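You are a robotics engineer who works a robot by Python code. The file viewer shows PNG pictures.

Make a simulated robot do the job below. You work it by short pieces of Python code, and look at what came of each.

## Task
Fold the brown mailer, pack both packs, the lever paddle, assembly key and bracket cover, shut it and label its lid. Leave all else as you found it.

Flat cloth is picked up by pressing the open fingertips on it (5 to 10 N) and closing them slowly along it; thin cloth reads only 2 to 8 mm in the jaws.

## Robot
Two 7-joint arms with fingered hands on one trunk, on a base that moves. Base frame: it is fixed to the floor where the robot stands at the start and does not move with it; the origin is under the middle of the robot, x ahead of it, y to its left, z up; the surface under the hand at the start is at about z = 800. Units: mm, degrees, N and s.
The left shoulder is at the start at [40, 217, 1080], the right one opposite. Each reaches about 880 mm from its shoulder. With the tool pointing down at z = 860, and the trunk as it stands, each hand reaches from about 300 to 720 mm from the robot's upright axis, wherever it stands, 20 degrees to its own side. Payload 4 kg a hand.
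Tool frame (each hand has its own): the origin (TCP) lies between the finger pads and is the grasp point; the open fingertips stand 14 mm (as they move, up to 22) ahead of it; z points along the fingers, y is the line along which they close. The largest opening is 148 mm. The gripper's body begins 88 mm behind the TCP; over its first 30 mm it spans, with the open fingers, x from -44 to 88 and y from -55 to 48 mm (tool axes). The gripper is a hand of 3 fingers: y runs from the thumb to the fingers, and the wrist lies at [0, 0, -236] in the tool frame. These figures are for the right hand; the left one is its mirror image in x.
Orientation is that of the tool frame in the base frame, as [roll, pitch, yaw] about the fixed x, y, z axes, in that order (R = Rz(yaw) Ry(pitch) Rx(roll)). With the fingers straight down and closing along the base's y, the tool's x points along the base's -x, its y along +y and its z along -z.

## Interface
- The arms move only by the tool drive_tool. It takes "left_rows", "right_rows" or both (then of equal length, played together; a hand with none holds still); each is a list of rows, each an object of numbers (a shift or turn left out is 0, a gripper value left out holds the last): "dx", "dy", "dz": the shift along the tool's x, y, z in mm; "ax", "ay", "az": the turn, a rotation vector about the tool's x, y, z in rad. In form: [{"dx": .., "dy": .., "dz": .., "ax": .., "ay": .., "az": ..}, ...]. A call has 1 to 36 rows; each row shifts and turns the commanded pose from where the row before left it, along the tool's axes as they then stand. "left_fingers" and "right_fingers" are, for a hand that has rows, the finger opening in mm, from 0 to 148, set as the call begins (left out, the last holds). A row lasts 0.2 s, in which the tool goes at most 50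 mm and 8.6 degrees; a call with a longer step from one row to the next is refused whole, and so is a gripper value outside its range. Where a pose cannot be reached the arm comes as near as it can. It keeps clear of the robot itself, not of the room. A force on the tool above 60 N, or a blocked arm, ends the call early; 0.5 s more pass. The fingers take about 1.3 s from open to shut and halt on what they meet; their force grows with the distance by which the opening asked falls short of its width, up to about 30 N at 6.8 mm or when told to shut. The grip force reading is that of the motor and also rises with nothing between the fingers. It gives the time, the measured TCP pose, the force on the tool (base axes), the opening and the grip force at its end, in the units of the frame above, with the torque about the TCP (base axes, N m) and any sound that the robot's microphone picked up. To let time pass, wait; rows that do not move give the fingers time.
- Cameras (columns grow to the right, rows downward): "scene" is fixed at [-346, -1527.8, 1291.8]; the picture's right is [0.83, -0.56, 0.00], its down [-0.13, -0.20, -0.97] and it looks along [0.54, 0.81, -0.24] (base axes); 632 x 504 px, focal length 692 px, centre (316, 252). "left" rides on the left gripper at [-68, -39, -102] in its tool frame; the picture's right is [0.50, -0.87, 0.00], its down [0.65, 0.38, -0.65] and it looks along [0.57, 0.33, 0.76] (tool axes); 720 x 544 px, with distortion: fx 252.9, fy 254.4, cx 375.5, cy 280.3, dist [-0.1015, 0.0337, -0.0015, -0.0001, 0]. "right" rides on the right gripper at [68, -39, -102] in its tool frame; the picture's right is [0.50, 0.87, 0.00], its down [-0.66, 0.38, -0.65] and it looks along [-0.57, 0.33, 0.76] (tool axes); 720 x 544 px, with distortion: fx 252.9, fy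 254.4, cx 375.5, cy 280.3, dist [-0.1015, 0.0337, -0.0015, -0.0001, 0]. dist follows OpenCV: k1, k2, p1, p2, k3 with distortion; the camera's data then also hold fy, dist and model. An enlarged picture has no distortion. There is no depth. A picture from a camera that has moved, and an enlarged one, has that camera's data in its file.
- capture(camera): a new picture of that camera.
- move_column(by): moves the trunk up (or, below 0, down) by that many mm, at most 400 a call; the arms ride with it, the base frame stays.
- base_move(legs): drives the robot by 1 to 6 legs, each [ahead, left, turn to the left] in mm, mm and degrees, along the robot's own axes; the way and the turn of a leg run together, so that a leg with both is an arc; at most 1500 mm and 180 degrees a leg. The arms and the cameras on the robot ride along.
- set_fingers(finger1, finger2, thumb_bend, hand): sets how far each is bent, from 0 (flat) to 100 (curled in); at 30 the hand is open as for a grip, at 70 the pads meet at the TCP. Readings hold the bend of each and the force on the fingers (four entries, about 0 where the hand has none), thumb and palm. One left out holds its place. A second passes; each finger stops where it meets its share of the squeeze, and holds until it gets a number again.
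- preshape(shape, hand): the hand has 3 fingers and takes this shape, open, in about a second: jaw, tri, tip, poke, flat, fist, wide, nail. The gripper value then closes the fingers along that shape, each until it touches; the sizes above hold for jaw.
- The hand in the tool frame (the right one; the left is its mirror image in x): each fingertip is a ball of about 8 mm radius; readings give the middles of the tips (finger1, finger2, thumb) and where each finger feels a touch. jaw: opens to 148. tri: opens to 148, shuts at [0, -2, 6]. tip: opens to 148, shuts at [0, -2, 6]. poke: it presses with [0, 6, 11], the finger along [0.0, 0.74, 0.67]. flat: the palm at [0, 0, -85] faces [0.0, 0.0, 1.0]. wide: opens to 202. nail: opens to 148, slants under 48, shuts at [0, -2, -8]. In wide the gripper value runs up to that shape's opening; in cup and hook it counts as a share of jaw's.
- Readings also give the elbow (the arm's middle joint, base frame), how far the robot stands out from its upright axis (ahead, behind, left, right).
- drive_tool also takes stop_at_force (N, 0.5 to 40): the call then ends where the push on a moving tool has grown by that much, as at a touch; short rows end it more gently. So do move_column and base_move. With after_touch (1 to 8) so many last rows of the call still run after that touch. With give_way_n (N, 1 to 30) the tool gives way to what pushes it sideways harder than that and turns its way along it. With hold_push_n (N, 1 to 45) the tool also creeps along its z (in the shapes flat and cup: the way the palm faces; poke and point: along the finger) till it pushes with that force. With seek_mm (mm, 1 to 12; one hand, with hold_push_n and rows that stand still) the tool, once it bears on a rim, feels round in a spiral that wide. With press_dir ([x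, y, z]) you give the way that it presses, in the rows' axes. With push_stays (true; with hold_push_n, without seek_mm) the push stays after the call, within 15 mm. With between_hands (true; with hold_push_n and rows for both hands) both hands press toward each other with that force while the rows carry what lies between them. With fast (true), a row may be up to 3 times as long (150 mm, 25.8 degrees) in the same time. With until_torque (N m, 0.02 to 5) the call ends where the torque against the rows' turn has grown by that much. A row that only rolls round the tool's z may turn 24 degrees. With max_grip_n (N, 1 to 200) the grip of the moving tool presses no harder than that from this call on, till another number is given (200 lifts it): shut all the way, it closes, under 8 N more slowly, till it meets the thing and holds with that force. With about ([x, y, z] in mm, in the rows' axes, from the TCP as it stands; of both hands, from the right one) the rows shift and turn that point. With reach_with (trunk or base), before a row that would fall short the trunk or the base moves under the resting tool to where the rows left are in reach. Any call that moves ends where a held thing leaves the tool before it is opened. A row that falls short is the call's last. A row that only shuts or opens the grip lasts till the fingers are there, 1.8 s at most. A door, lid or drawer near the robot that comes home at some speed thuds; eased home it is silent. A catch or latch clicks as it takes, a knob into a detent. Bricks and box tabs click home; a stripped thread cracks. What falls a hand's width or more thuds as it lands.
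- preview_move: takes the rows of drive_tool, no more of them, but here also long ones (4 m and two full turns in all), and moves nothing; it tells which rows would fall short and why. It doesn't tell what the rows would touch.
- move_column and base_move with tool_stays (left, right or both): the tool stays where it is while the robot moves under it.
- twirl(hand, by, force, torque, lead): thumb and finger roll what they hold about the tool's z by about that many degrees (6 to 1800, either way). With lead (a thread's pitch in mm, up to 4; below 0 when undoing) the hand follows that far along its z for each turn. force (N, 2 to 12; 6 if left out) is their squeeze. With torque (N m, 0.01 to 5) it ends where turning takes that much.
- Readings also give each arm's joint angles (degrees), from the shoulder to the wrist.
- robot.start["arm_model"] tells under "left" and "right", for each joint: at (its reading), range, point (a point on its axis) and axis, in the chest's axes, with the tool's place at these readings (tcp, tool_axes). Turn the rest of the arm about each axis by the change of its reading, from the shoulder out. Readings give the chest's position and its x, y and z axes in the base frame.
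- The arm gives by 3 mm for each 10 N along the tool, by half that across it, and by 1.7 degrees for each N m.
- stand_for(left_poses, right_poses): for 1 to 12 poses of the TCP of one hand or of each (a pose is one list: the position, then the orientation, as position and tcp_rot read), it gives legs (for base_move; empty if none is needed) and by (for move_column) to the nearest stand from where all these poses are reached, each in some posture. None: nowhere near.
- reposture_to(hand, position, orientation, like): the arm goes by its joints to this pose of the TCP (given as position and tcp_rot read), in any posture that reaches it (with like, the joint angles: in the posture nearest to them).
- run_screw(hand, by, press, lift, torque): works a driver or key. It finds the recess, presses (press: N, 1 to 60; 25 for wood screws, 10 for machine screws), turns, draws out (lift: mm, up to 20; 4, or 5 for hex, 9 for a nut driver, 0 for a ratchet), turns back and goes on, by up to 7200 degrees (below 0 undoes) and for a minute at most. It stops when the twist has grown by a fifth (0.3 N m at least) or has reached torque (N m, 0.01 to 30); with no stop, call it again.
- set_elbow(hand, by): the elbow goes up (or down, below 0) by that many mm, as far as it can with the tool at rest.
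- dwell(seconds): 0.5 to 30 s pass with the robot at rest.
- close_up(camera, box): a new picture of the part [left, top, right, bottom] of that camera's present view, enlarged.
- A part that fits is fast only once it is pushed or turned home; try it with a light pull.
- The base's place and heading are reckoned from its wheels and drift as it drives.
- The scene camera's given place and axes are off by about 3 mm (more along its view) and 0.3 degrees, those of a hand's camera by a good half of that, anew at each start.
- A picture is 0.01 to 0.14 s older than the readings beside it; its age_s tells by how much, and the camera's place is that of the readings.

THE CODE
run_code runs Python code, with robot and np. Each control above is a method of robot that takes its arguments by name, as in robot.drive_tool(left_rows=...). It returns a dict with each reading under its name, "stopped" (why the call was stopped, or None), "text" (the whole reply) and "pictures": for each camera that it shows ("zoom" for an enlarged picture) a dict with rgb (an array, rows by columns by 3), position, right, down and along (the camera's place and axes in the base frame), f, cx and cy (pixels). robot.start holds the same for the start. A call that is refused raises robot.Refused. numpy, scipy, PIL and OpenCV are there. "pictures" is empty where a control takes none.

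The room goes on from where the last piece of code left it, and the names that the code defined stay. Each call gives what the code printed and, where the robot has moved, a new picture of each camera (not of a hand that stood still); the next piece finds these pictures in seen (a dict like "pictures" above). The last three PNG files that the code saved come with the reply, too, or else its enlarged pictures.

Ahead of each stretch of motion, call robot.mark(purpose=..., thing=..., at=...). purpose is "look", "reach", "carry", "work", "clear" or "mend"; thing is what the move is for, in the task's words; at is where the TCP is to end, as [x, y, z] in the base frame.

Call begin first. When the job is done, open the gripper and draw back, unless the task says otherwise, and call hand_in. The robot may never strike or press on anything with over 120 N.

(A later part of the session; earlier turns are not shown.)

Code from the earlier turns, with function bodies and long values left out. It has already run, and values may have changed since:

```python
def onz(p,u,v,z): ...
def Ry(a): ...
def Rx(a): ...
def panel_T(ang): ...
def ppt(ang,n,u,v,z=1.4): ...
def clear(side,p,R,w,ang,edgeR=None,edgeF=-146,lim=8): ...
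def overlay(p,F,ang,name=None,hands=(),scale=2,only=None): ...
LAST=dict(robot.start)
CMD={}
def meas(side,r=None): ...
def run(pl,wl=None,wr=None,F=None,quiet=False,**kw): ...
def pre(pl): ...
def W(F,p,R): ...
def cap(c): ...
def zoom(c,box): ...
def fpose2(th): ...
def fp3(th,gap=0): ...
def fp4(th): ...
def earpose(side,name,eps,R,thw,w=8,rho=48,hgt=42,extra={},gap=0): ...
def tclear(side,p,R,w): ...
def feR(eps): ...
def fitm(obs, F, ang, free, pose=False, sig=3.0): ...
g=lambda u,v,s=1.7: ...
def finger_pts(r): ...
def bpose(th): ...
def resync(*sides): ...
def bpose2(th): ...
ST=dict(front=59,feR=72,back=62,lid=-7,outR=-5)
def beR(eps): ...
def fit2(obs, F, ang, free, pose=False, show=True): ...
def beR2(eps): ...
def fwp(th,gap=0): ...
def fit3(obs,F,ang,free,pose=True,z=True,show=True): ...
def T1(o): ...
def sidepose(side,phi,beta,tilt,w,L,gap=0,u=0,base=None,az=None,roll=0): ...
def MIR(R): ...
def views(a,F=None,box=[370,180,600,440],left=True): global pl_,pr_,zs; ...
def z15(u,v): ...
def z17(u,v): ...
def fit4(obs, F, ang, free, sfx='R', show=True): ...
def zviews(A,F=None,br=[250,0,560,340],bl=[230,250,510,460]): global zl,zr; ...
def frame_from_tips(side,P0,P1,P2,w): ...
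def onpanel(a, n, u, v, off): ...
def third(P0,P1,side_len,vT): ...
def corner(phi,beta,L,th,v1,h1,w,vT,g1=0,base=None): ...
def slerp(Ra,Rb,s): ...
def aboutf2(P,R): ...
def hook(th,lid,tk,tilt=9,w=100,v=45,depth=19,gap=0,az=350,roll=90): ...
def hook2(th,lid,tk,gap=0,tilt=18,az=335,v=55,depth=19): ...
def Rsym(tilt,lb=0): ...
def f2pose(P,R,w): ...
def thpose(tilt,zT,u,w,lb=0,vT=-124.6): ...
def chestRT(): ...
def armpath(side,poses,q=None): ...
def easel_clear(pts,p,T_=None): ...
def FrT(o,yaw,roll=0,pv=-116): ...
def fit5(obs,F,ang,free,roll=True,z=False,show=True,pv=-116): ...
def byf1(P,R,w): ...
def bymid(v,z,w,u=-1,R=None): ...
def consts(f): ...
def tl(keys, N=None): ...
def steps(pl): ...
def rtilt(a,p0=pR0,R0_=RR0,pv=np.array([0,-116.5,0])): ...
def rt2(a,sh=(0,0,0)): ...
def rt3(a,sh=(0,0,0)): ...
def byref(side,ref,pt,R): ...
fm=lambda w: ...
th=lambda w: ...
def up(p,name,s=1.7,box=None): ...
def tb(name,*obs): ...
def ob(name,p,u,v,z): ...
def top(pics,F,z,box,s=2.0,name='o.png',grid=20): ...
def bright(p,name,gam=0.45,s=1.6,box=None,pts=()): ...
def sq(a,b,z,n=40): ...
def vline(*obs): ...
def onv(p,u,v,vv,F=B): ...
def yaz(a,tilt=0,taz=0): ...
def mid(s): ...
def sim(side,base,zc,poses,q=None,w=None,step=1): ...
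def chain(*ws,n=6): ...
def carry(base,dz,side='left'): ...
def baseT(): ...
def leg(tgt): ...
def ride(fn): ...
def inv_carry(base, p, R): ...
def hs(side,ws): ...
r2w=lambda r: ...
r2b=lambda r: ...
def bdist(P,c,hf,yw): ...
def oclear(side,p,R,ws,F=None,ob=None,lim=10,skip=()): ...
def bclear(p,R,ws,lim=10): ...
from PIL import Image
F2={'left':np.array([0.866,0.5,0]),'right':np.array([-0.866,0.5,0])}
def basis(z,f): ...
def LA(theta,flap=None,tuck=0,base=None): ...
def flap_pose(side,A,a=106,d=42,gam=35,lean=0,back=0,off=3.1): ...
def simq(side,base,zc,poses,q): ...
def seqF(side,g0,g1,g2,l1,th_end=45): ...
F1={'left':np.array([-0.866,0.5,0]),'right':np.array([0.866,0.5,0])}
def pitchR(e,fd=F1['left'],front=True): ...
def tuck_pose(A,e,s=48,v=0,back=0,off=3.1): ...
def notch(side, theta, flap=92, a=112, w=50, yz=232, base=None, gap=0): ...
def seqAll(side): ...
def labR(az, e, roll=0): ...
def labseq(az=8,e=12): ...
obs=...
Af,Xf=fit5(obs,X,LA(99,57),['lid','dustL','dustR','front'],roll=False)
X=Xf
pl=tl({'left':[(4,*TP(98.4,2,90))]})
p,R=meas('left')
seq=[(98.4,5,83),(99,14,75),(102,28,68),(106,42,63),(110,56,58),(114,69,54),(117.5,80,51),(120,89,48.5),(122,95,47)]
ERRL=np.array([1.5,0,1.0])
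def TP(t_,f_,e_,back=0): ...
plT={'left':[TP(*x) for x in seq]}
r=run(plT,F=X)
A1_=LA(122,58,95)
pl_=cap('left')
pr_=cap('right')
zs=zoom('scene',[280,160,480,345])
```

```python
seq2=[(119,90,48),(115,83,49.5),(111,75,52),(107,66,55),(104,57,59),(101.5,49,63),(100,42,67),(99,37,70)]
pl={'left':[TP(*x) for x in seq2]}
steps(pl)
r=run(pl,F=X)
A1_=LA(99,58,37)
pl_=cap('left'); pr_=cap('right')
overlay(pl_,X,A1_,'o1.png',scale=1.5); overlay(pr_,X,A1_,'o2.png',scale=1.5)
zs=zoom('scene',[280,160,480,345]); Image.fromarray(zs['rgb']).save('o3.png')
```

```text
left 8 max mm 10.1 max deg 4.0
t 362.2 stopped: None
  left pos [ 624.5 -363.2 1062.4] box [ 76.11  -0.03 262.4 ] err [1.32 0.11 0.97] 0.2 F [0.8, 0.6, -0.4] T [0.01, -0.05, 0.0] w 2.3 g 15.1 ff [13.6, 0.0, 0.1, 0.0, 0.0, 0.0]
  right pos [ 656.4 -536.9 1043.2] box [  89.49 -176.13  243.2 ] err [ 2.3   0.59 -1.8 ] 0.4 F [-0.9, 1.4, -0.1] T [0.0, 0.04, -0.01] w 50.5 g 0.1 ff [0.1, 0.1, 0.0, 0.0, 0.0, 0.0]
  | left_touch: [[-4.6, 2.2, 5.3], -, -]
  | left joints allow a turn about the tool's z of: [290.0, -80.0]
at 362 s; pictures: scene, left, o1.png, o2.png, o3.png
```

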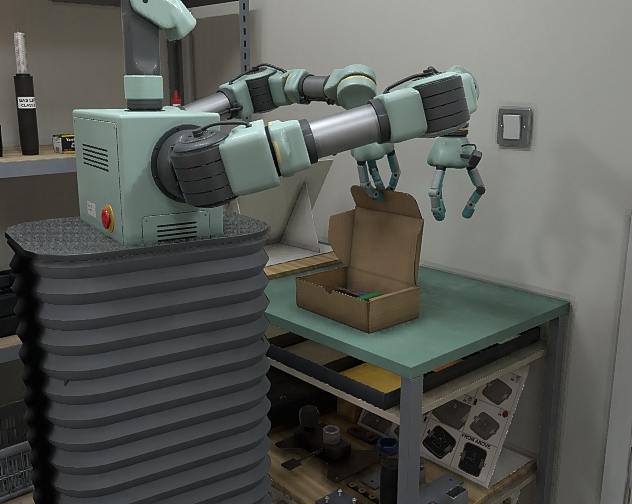

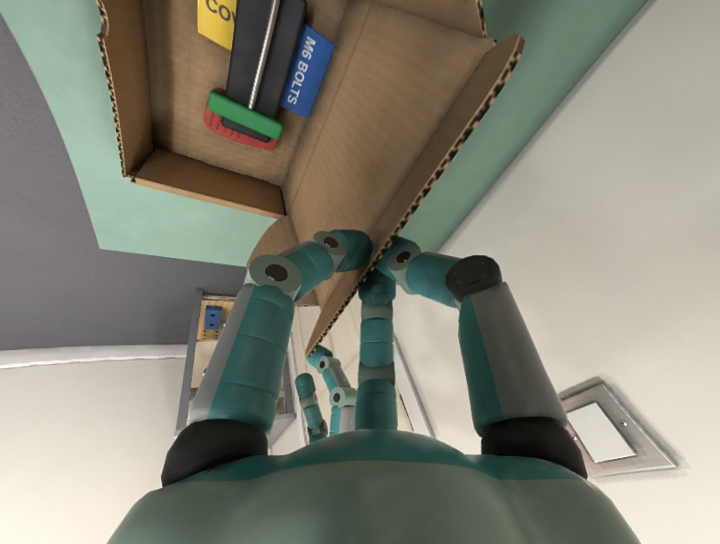

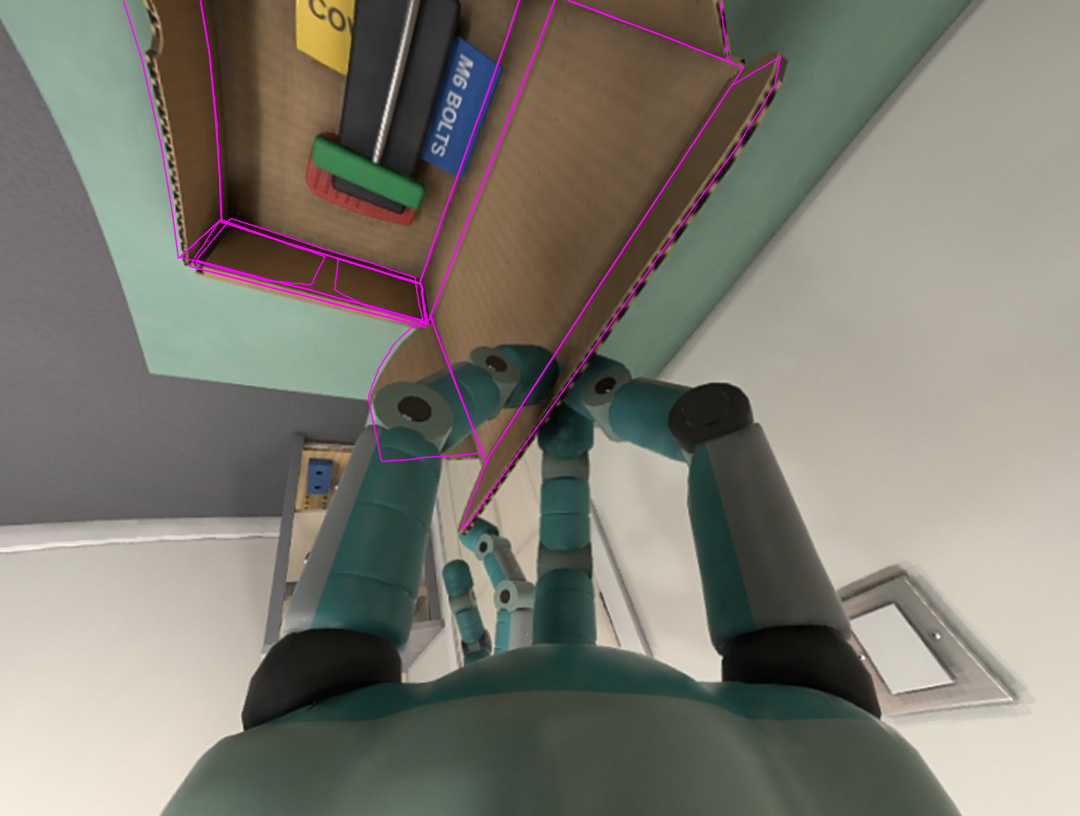

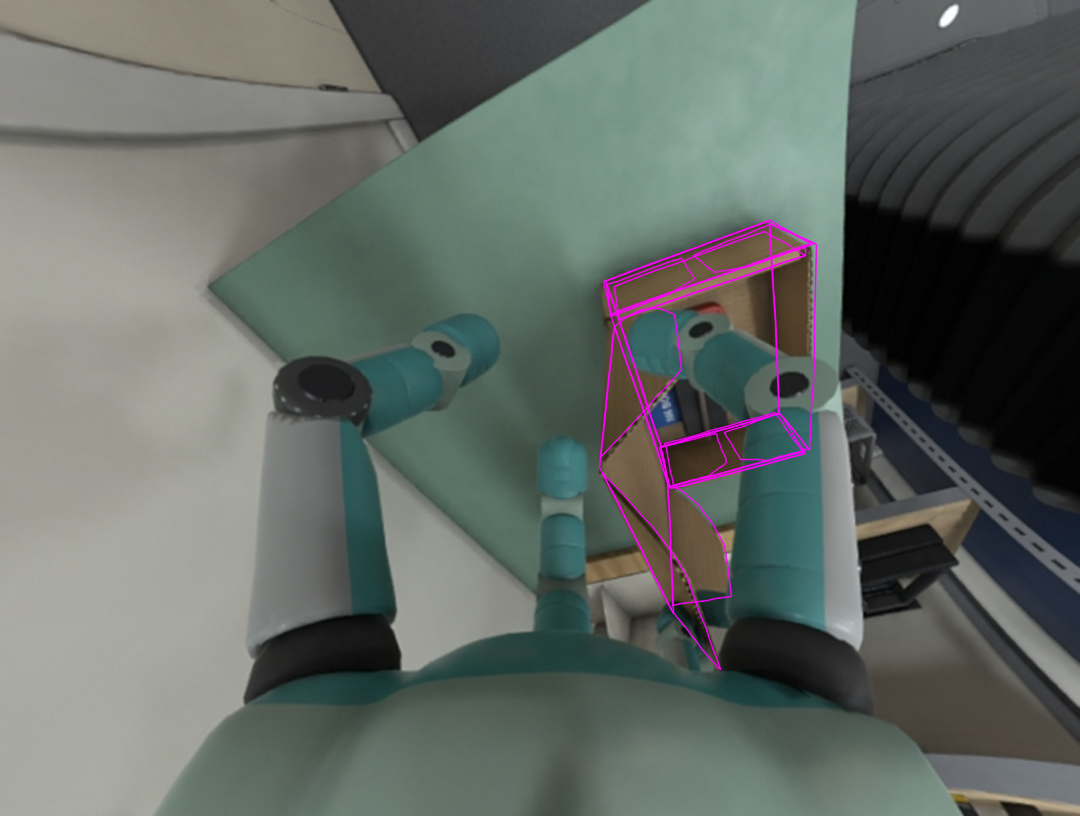

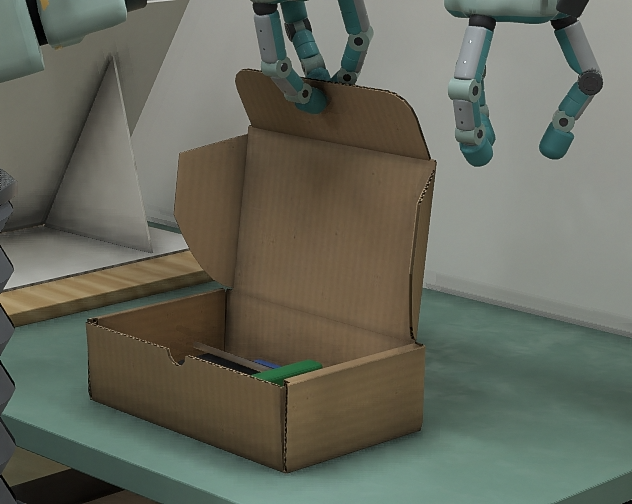

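```python
RN=yaz(232); rrN=33
tN1=RN@(rrN*F1['left']+[0,0,6]); tN2=RN@(rrN*F2['left']+[0,0,6])
def f1at(side,theta,flap,d,a=112,gap=0):
    Rp,tp=panel_T(LA(theta,flap))['dustL']; c=Rp@np.array([142+a,104+d,-8.5-gap])+tp; p=c-tN1
    return (p,RN) if side=='left' else (p*[1,-1,1],MIR(RN))
nL=f1at('left',98.4,58,42,gap=9); nR=f1at('right',98.4,58,42,gap=9); print(nL[0].round(1))
p0,R0_=CMD['left']
pl=tl({'left':[(2,p0-1*R0_[:,2],R0_),(5,p0-42*R0_[:,2],R0_),(9,*W(X,np.array([78,110,296.]),yaz(234,5,0))),(12,*W(X,nL[0]+[3,8,55],RN)),(15,*W(X,*nL))],
       'right':[(9,*CMD['right']),(12,*W(X,nR[0]+[1,-12,35],nR[1])),(15,*W(X,*nR))]})
steps(pl); A1_=LA(98.4,58,33); ok=True
for s in ('left','right'):
    for i,(p,R) in enumerate(pl[s]):
        c=clear(s,X.l(p),X.R.T@R,50,A1_,lim=11)
        if c and i>=2: print(s,i,X.l(p).round(0),c); ok&=min(v[0] for v in c.values())>3
print(ok)
if ok:
    robot.mark(purpose='reach',thing='brown mailer lid',at=[float(x) for x in X.w(nL[0])])
    r=run(pl,wl=50,wr=50,F=X)
    pl_=cap('left'); pr_=cap('right')
    overlay(pl_,X,A1_,'o1.png',scale=1.5); overlay(pr_,X,A1_,'o2.png',scale=1.5)
    zs=zoom('scene',[280,160,480,345]); Image.fromarray(zs['rgb']).save('o3.png')
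```

```text
[100.1 137.7 189.9]
left 15 max mm 37.2 max deg 5.4
right 15 max mm 15.6 max deg 0.1
left 2 [ 71.  -0. 273.] {'tuck': (7.6, 'f2d')}
left 12 [102. 144. 223.] {'lid': (10.7, 'f2d')}
left 13 [101. 140. 200.] {'lid': (6.7, 'f2m'), 'tuck': (8.1, 'f2m'), 'dustL': (7.9, 'f2d')}
left 14 [100. 138. 190.] {'lid': (5.9, 'f2m'), 'tuck': (6.8, 'f2m'), 'dustL': (6.2, 'f2m')}
right 12 [ 101. -144.  212.] {'lid': (8.7, 'f2d'), 'dustR': (10.2, 'f2d')}
right 13 [ 100. -140.  197.] {'lid': (5.8, 'f2m'), 'tuck': (7.2, 'f2m'), 'dustR': (7.1, 'f2d')}
right 14 [ 100. -138.  190.] {'lid': (5.9, 'f2m'), 'tuck': (6.8, 'f2m'), 'dustR': (6.2, 'f2m')}
True
t 366.9 stopped: None
  left pos [ 633.4 -223.6  990.3] box [ 99.7  137.85 190.3 ] err [-0.4   0.11  0.4 ] 0.2 F [0.5, -0.7, -0.1] T [-0.01, 0.0, -0.02] w 50.6 g 0.0 ff [0.0, 0.1, 0.0, 0.0, 0.1, 0.1]
  right pos [ 664.8 -497.3  988.5] box [ 102.02 -137.64  188.5 ] err [ 1.92  0.26 -1.4 ] 0.2 F [0.2, 0.0, 0.3] T [-0.01, -0.03, 0.02] w 50.5 g 0.0 ff [0.0, 0.0, 0.1, 0.0, 0.0, 0.0]
  | left joints allow a turn about the tool's z of: [250.0, -110.0]
  | right joints allow a turn about the tool's z of: [130.0, -230.0]
at 367 s; pictures: scene, right, left, o1.png, o2.png, o3.png
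```

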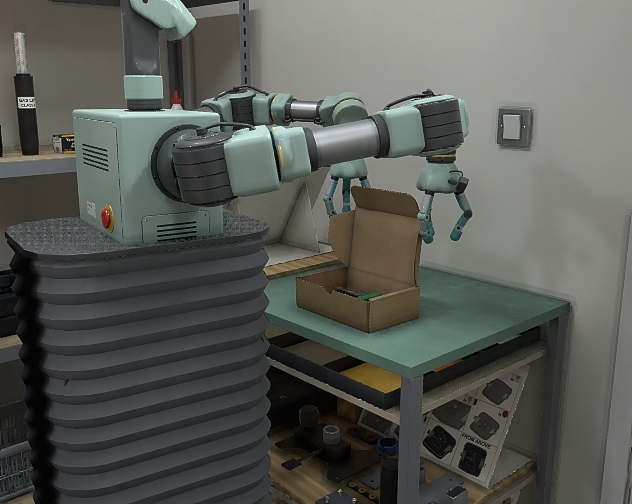

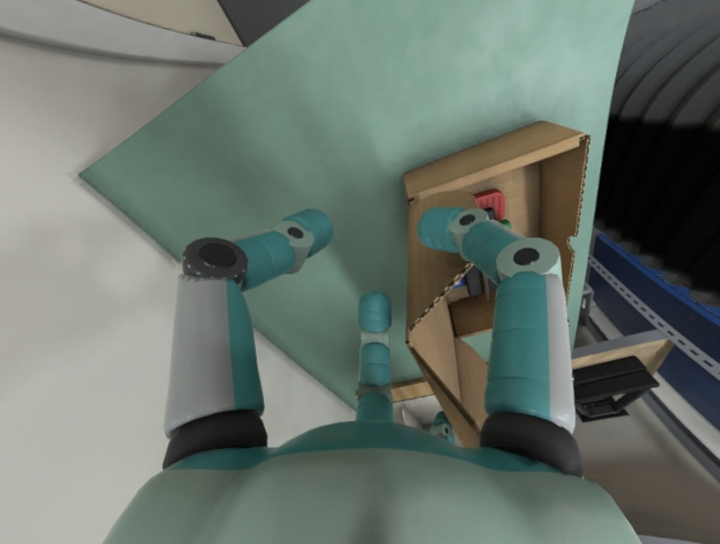

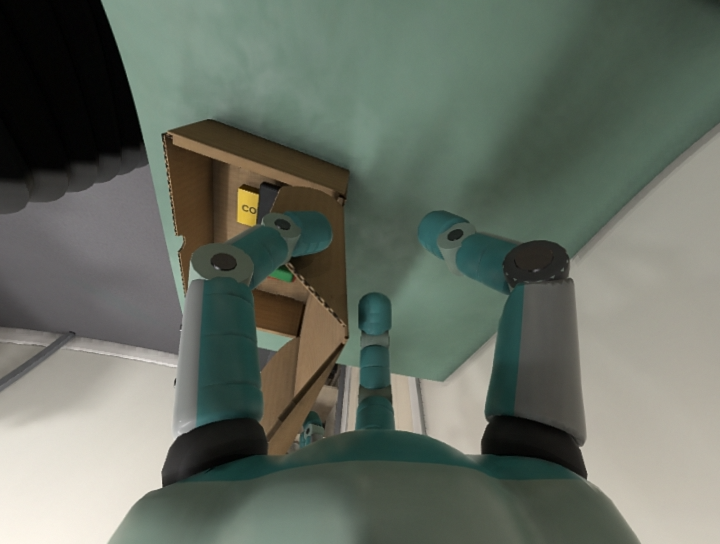

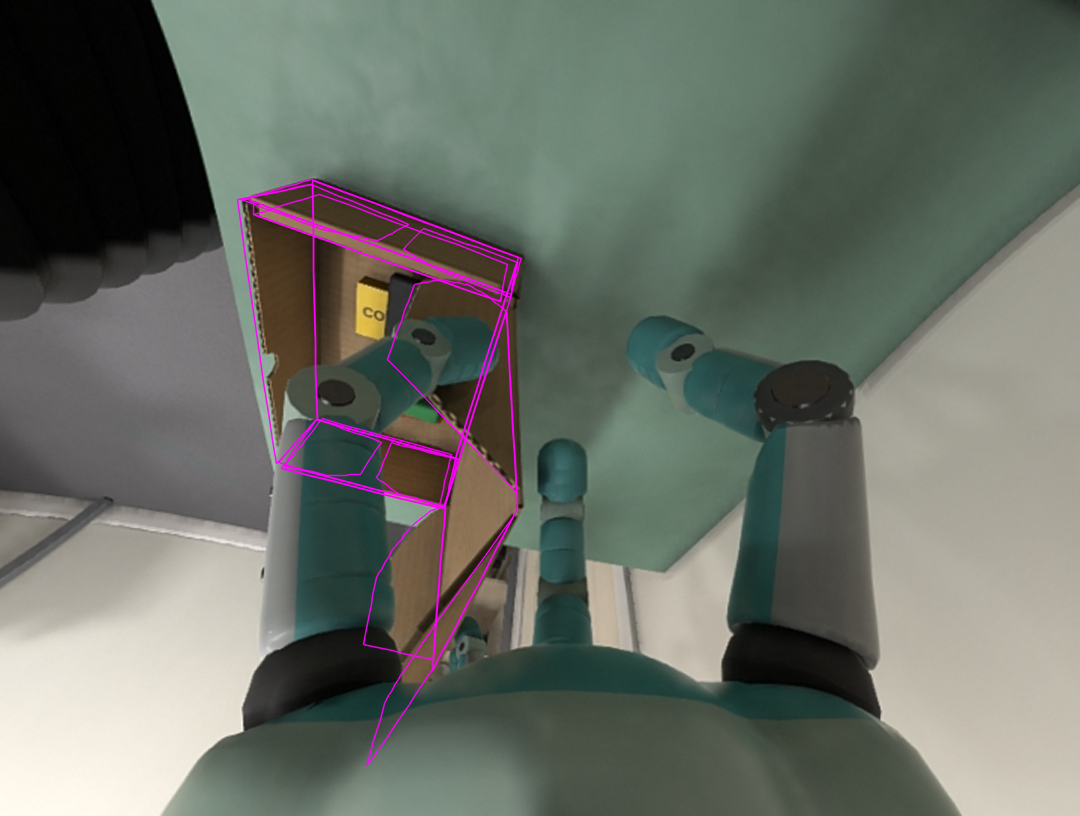

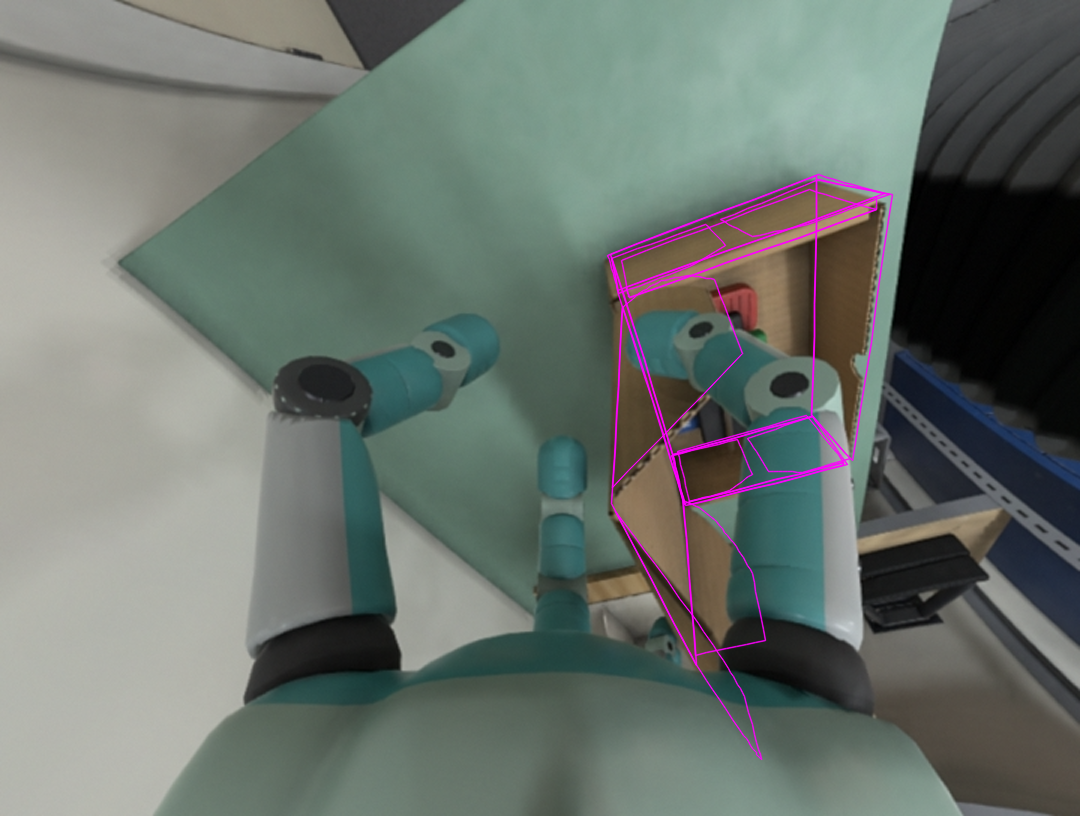

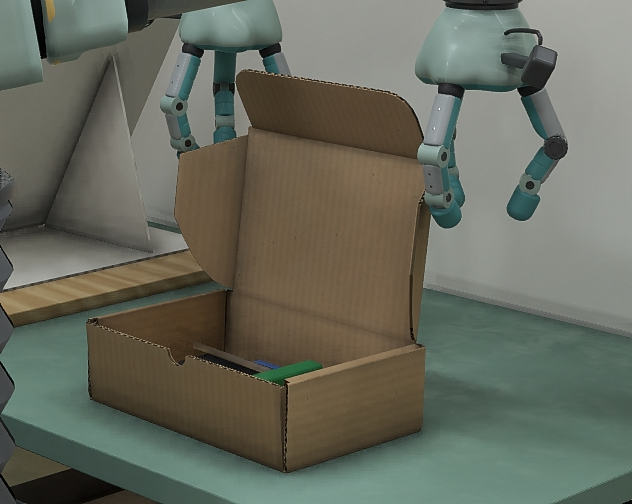

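```python
zl=zoom('left',[150,100,400,290]); zr=zoom('right',[370,100,620,290])
overlay(zl,X,A1_,'o1.png',scale=1.5,only=['outL','spL','front','back','lid']); overlay(zr,X,A1_,'o2.png',scale=1.5,only=['outR','spR','front','back','lid'])
```

```text
at 367 s; pictures: o1.png, o2.png
```

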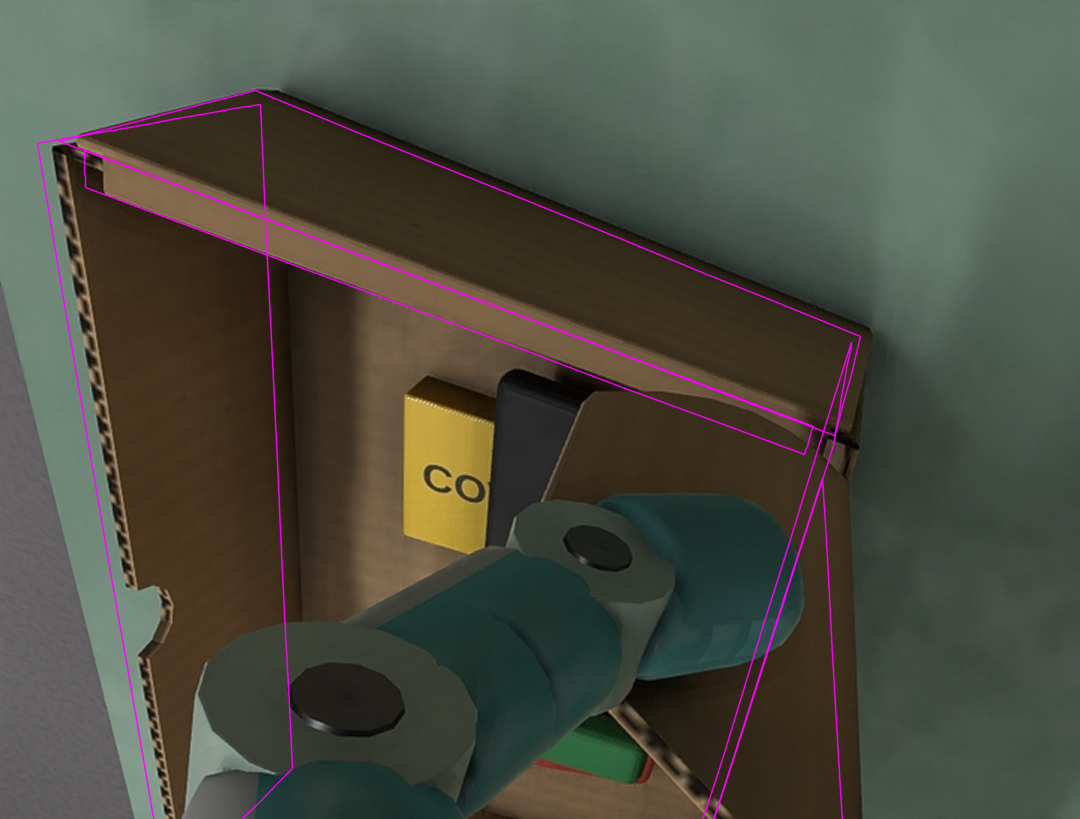

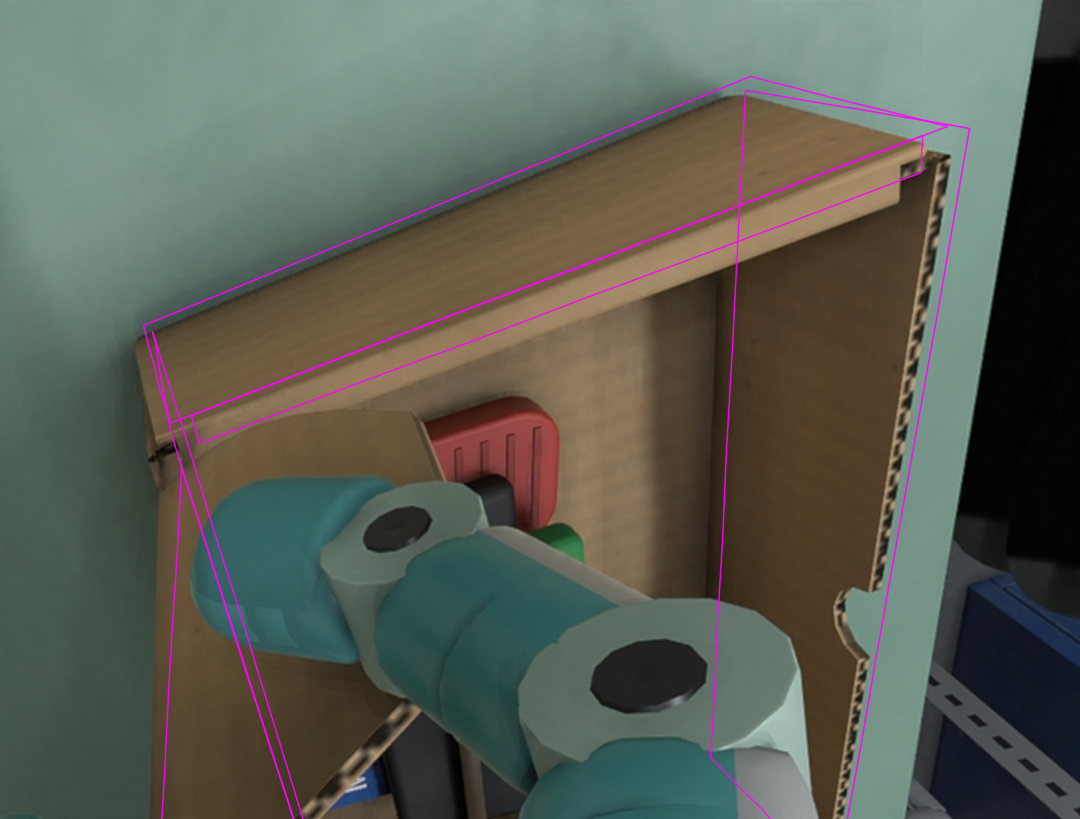

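```python
q15=lambda x,y:(x/1.5,y/1.5)
obs=[(zl,'outL',(-75,183),q15(77,139)),(zl,'outL',(-75,115),q15(268,92)),(zl,'outL',(76,115),q15(868,332)),(zl,'front',(-141,112.5),q15(60,149)),(zl,'back',(142,112.5),q15(852,443)),
     (zr,'outR',(-75,-183),q15(922,145)),(zr,'outR',(-75,-115),q15(738,98)),(zr,'outR',(76,-115),q15(139,345)),(zr,'front',(-141,-112.5),q15(942,157)),(zr,'back',(142,-112.5),q15(155,455)),
     (pl_,'lid',(286,104),q15(519,505)),(pr_,'lid',(286,-104),q15(614,512))]
Af,Xf=fit5(obs,X,A1_,['lid','front','back'],roll=False)
X=Xf; ST=dict(ST); ST['front']=Af['front']; ST['back']=Af['back']; th0=180-Af['lid']-Af['back']; print('theta',th0)
for s in ('left','right'): print(s,X.l(meas(s)[0]).round(1),X.l(CMD[s][0]).round(1))
for t_,f_ in ((93,99),(80,99),(65,99),(50,99),(36,99)):
    p,R=notch('left',t_,f_); Rp,tp=panel_T(LA(t_,f_))['dustL']; Rl,tl2=panel_T(LA(t_,f_))['lid']
    print(t_,p.round(1),'f1 (a,d)',((Rp.T@(p+tN1-tp))[:2]-[142,104]).round(0),'f2 (a,v)',((Rl.T@(p+tN2-tl2))[:2]-[142,0]).round(0),clear('left',p,R,50,LA(t_,f_,33),lim=6))
```

```text
{'lid': -3.8, 'front': 86.0, 'back': 87.2} [3.3 2.2 0.1] T [4.6 7.9 0. ] 6.2 res [-0.8 -2.4  0.  -4.1  3.6  0.   0.  -5.7  0.6 -0.8  0.7  0.4 -3.  -3.8 -4.  -4.5 -2.2 -4.5 -0.4 -3.4 -0.5  0.1 -0.8 -2.7]
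theta 96.64530389603046
left [ 96.7 135.4 190.3] [ 97.1 135.3 189.9]
right [  98.5 -140.1  188.5] [  96.5 -140.1  189.9]
93 [ 80.9 103.9 189. ] f1 (a,d) [112.  34.] f2 (a,v) [114.  73.] {'lid': (-1.1, 'f2m'), 'tuck': (0.2, 'f2m'), 'dustL': (0.2, 'f1d')}
80 [ 56.7 104.  179.6] f1 (a,d) [112.  33.] f2 (a,v) [104.  73.] {'lid': (0.5, 'f2d'), 'tuck': (3.5, 'f1p'), 'dustL': (-0.4, 'f1d')}
65 [ 34.7 104.5 163.8] f1 (a,d) [112.  30.] f2 (a,v) [93. 74.] {'lid': (0.5, 'f2d'), 'tuck': (-0.0, 'f1p'), 'dustL': (-1.1, 'f1m')}
50 [ 19.2 105.5 145.3] f1 (a,d) [112.  23.] f2 (a,v) [83. 75.] {'lid': (0.5, 'f2d'), 'tuck': (2.1, 'f1p'), 'dustL': (-2.5, 'f1m')}
36 [  9.7 106.8 127.7] f1 (a,d) [112.  15.] f2 (a,v) [76. 76.] {'lid': (-3.1, 'f1m'), 'tuck': (3.2, 'f1m'), 'dustL': (-3.1, 'f1m')}
at 367 s; pictures: none, as the robot has not moved
```

```python
def notch2(side,theta,flap,lean=10,a=108,yz=232,w=50,gap=0,pitch=0):
    rr=(w+16)/2; R=Rx(-lean)@Ry(-pitch)@yaz(yz); t1=R@(rr*F1['left']+[0,0,6]); t2=R@(rr*F2['left']+[0,0,6])
    A=LA(theta,flap); Rp,tp=panel_T(A)['dustL']; Rl,tl2=panel_T(A)['lid']
    lo,hi=-20,70
    for _ in range(30):
        d=(lo+hi)/2; c=Rp@np.array([142+a,104+d,-8.5])+tp; c2=c-t1+t2
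        if (Rl.T@(c2-tl2))[2]>-8.5-gap: hi=d
        else: lo=d
    p=c-t1; info=(round(d),((Rl.T@(c2-tl2))[:2]-[142,0]).round(0))
    return ((p,R) if side=='left' else (p*[1,-1,1],MIR(R))),info
print((Rx(-10)@np.array([0,0,1.])).round(2),(Ry(-10)@np.array([0,0,1.])).round(2))
for lean in (8,12):
  for t_,f_ in ((93,98),(80,98),(65,98),(50,97),(38,95)):
    (p,R),info=notch2('left',t_,f_,lean,gap=1.5*(t_>85))
    print(lean,t_,p.round(1),info,clear('left',p,R,50,LA(t_,f_,33),lim=6))
```

```text
[0.   0.17 0.98] [-0.17  0.    0.98]
8 93 [ 82.4 105.6 185.5] (32, array([115.,  74.])) {'lid': (0.4, 'f2m'), 'tuck': (1.7, 'f2m'), 'dustL': (0.5, 'f1d')}
8 80 [ 56.5 105.3 176.1] (34, array([105.,  74.])) {'lid': (0.5, 'f2d'), 'dustL': (0.5, 'f1d')}
8 65 [ 34.5 105.6 159.8] (32, array([93., 75.])) {'lid': (0.5, 'f2d'), 'dustL': (0.5, 'f1d')}
8 50 [ 19.4 106.9 140.8] (27, array([83., 76.])) {'lid': (0.5, 'f2d'), 'dustL': (0.5, 'f1d')}
8 38 [ 11.6 108.3 125.3] (21, array([76., 77.])) {'lid': (0.5, 'f2d'), 'dustL': (0.5, 'f1d')}
12 93 [ 82.6 106.1 185.7] (32, array([118.,  75.])) {'lid': (0.4, 'f2m'), 'tuck': (1.2, 'f2m'), 'dustL': (0.5, 'f1d')}
12 80 [ 56.1 105.7 176.3] (35, array([107.,  75.])) {'lid': (0.5, 'f2d'), 'dustL': (0.5, 'f1d')}
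12 65 [ 33.6 106.  159.6] (33, array([96., 75.])) {'lid': (0.5, 'f2d'), 'dustL': (0.5, 'f1d')}
12 50 [ 18.2 107.1 140. ] (28, array([85., 76.])) {'lid': (0.5, 'f2d'), 'dustL': (0.5, 'f1d')}
12 38 [ 10.4 108.6 124. ] (23, array([77., 77.])) {'lid': (0.5, 'f2d'), 'dustL': (0.5, 'f1d')}
at 367 s; pictures: none, as the robot has not moved
```

```python
LE=9
def f1at2(side,theta,flap,d,lean,a=109,gap=0):
    R=Rx(-lean)@yaz(232); t1=R@(33*F1['left']+[0,0,6])
    Rp,tp=panel_T(LA(theta,flap))['dustL']; c=Rp@np.array([142+a,104+d,-8.5-gap])+tp; p=c-t1
    return (p,R) if side=='left' else (p*[1,-1,1],MIR(R))
ERR={'left':np.array([0,0,0.]),'right':np.array([1.5,0,-1.])}
def Wc(s,pr): return W(X,pr[0]-ERR[s],pr[1])
pl=tl({s:[(2,*Wc(s,f1at2(s,96.6,58,42,4))),(4,*Wc(s,f1at2(s,95,77,39,7))),(6,*Wc(s,notch2(s,92,96,LE,gap=2)[0])),(8,*Wc(s,notch2(s,85,98,LE)[0])),(10,*Wc(s,notch2(s,79,98,LE)[0]))] for s in ('left','right')})
steps(pl); print([X.l(p).round(0) for p,R in pl['left']])
robot.mark(purpose='work',thing='brown mailer lid',at=[float(x) for x in X.w(notch2('left',38,95,LE)[0][0])])
r=run(pl,F=X)
A1_=LA(79,98,33)
pl_=cap('left'); pr_=cap('right')
overlay(pl_,X,A1_,'o1.png',scale=1.5); overlay(pr_,X,A1_,'o2.png',scale=1.5)
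zs=zoom('scene',[280,160,480,345]); Image.fromarray(zs['rgb']).save('o3.png')
```

```text
left 10 max mm 9.3 max deg 2.4
right 10 max mm 8.9 max deg 2.4
[array([ 96., 134., 189.]), array([ 92., 130., 187.]), array([ 88., 125., 187.]), array([ 84., 119., 188.]), array([ 82., 112., 187.]), array([ 81., 107., 185.]), array([ 74., 106., 183.]), array([ 65., 105., 180.]), array([ 58., 105., 177.]), array([ 55., 105., 175.])]
t 369.3 stopped: None
  left pos [ 597.3 -256.4  976.8] box [ 57.29 106.69 176.8 ] err [2.4  1.53 1.57] 0.2 F [-0.4, 1.3, 0.7] T [0.0, 0.01, -0.03] w 51.1 g 0.0 ff [1.7, 0.1, 0.0, 0.0, 0.0, 0.1]
  right pos [ 618.1 -466.1  975.1] box [  55.4  -104.03  175.1 ] err [ 2.    1.63 -1.13] 0.2 F [1.5, -1.5, 1.6] T [0.04, -0.02, 0.04] w 50.6 g 0.1 ff [1.7, 1.3, 0.0, 0.1, 0.0, 0.0]
  | left_touch: [[-24.1, 20.7, 7.4], -, -]
  | right_touch: [[23.4, 21.0, 6.2], [-22.7, 21.4, 7.5], -]
  | left joints allow a turn about the tool's z of: [270.0, -110.0]
  | right joints allow a turn about the tool's z of: [130.0, -240.0]
at 369 s; pictures: scene, right, left, o1.png, o2.png, o3.png
```

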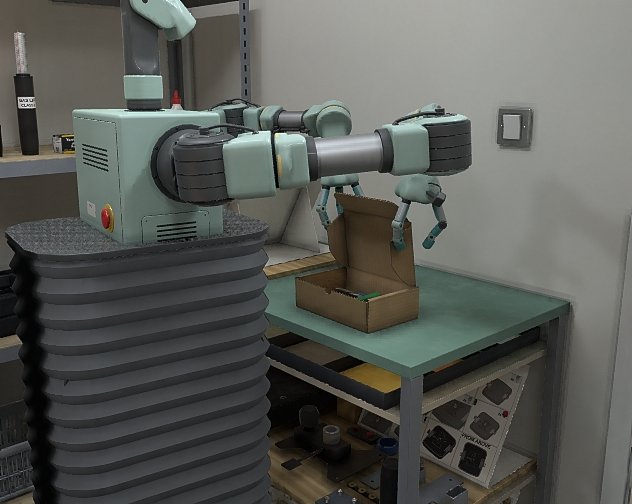

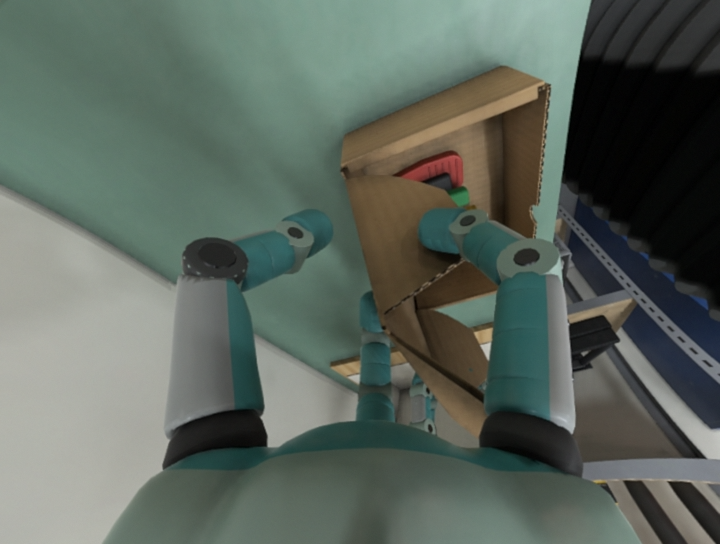

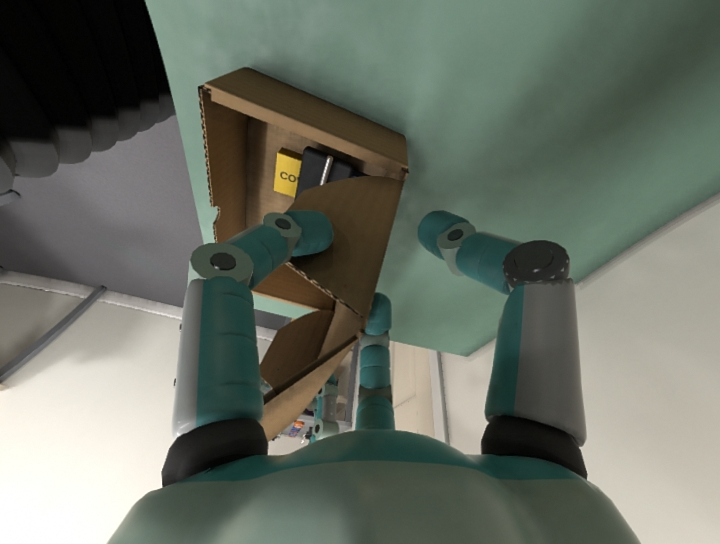

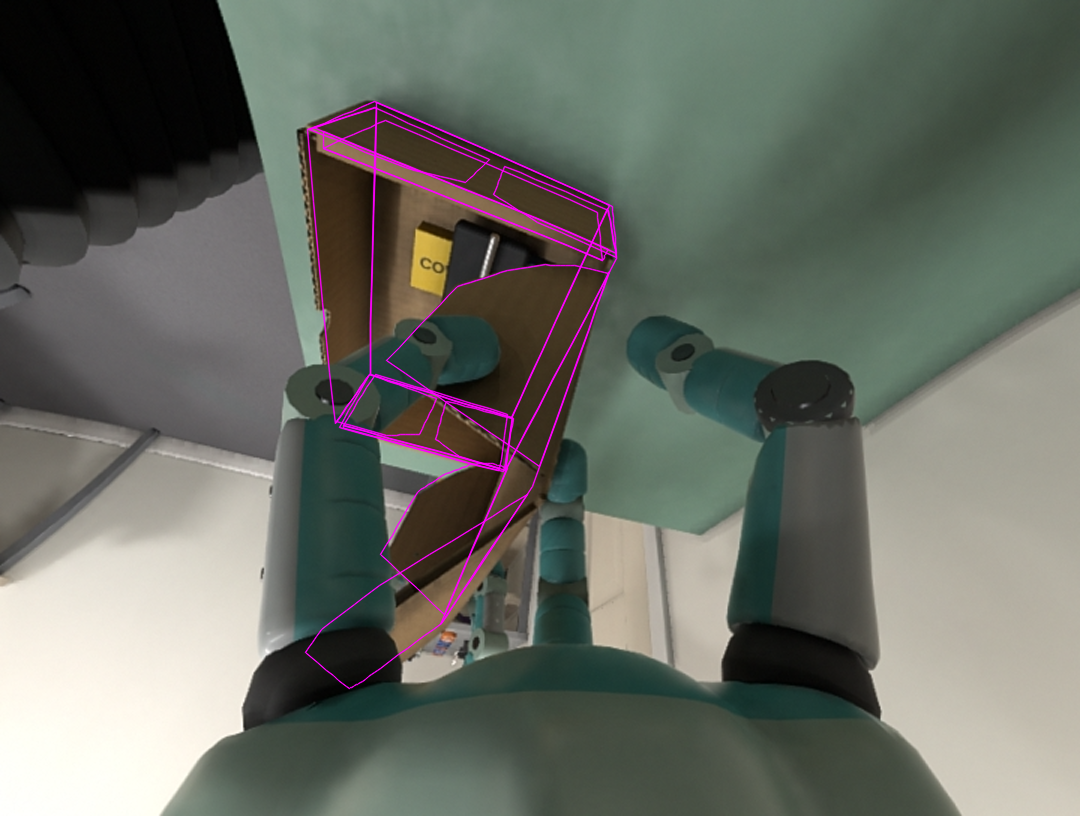

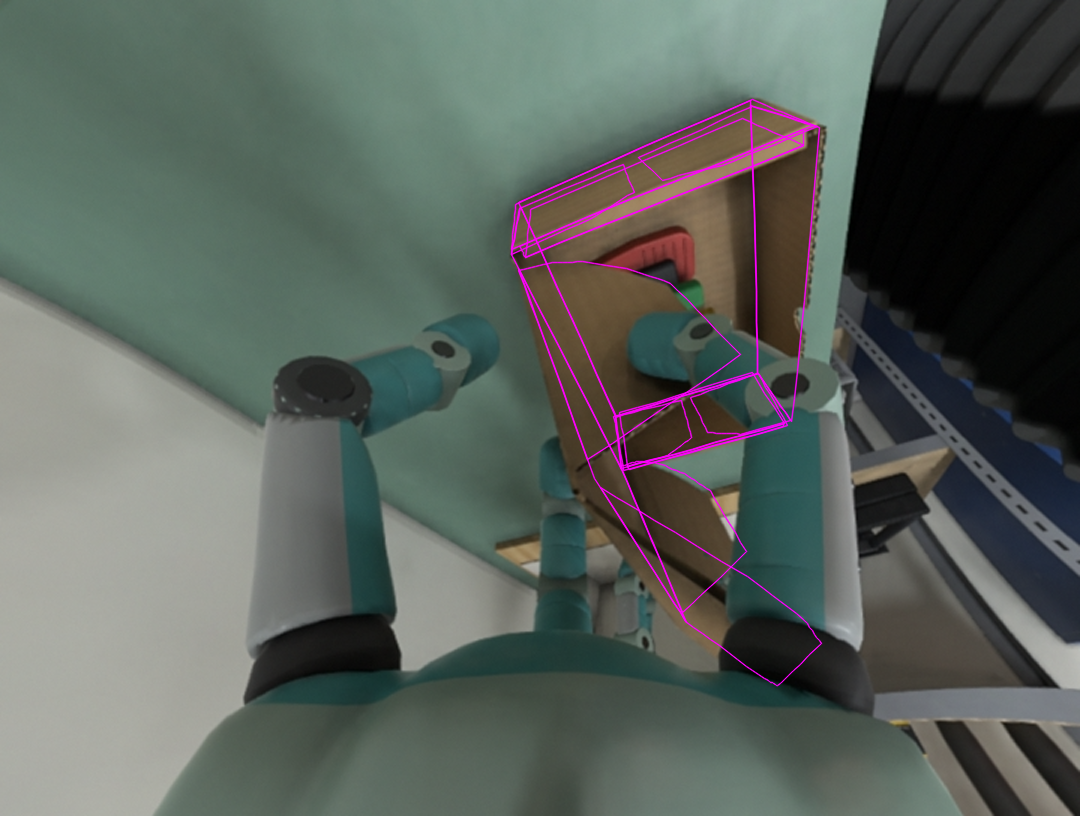

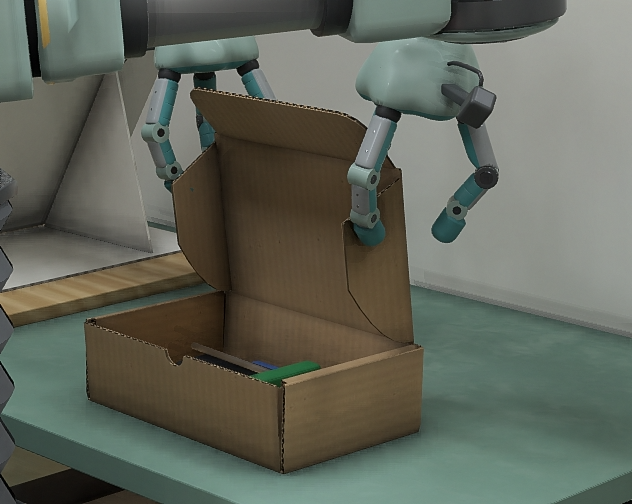

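```python
X=FrT(X.w((-2.5,0.5,0)),X.yaw)
ERR={'left':np.array([2,1.0,1.3]),'right':np.array([2,1.0,-1.])}
sq_=[(76,98),(71,98),(65,98),(59,98),(53,97.5),(47,97),(42,96),(39,95.5),(38,95)]
pl={s:[Wc(s,notch2(s,t_,f_,LE)[0]) for t_,f_ in sq_] for s in ('left','right')}
steps(pl)
r=run(pl,F=X,stop_at_force=8)
A1_=LA(39,95,33)
pl_=cap('left'); pr_=cap('right')
overlay(pl_,X,A1_,'o1.png',scale=1.5); overlay(pr_,X,A1_,'o2.png',scale=1.5)
zs=zoom('scene',[270,180,450,345]); Image.fromarray(zs['rgb']).save('o3.png')
```

```text
left 9 max mm 10.7 max deg 0.0
right 9 max mm 10.7 max deg 0.0
t 373.1 stopped: None
  left pos [ 547.8 -260.7  924.3] box [ 10.11 107.24 124.3 ] err [ 0.82 -0.07  0.62] 0.2 F [-0.5, 1.3, 2.0] T [-0.08, -0.04, -0.03] w 50.8 g 0.0 ff [2.1, 2.8, 0.0, 0.0, 0.0, 0.0]
  right pos [ 571.2 -475.7  924.9] box [  10.24 -109.03  124.9 ] err [ 0.89  0.47 -1.08] 0.2 F [0.9, -1.2, 2.1] T [0.14, -0.07, 0.03] w 50.0 g 0.0 ff [2.4, 3.7, 0.0, 0.0, 0.1, 0.1]
  | left_touch: [[-25.0, 20.8, 6.9], [26.2, 20.8, 14.9], -]
  | right_touch: [[24.7, 21.3, 7.1], [-24.7, 21.3, 15.2], -]
  | left joints allow a turn about the tool's z of: [280.0, -100.0]
  | right joints allow a turn about the tool's z of: [120.0, -250.0]
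at 373 s; pictures: scene, right, left, o1.png, o2.png, o3.png
```

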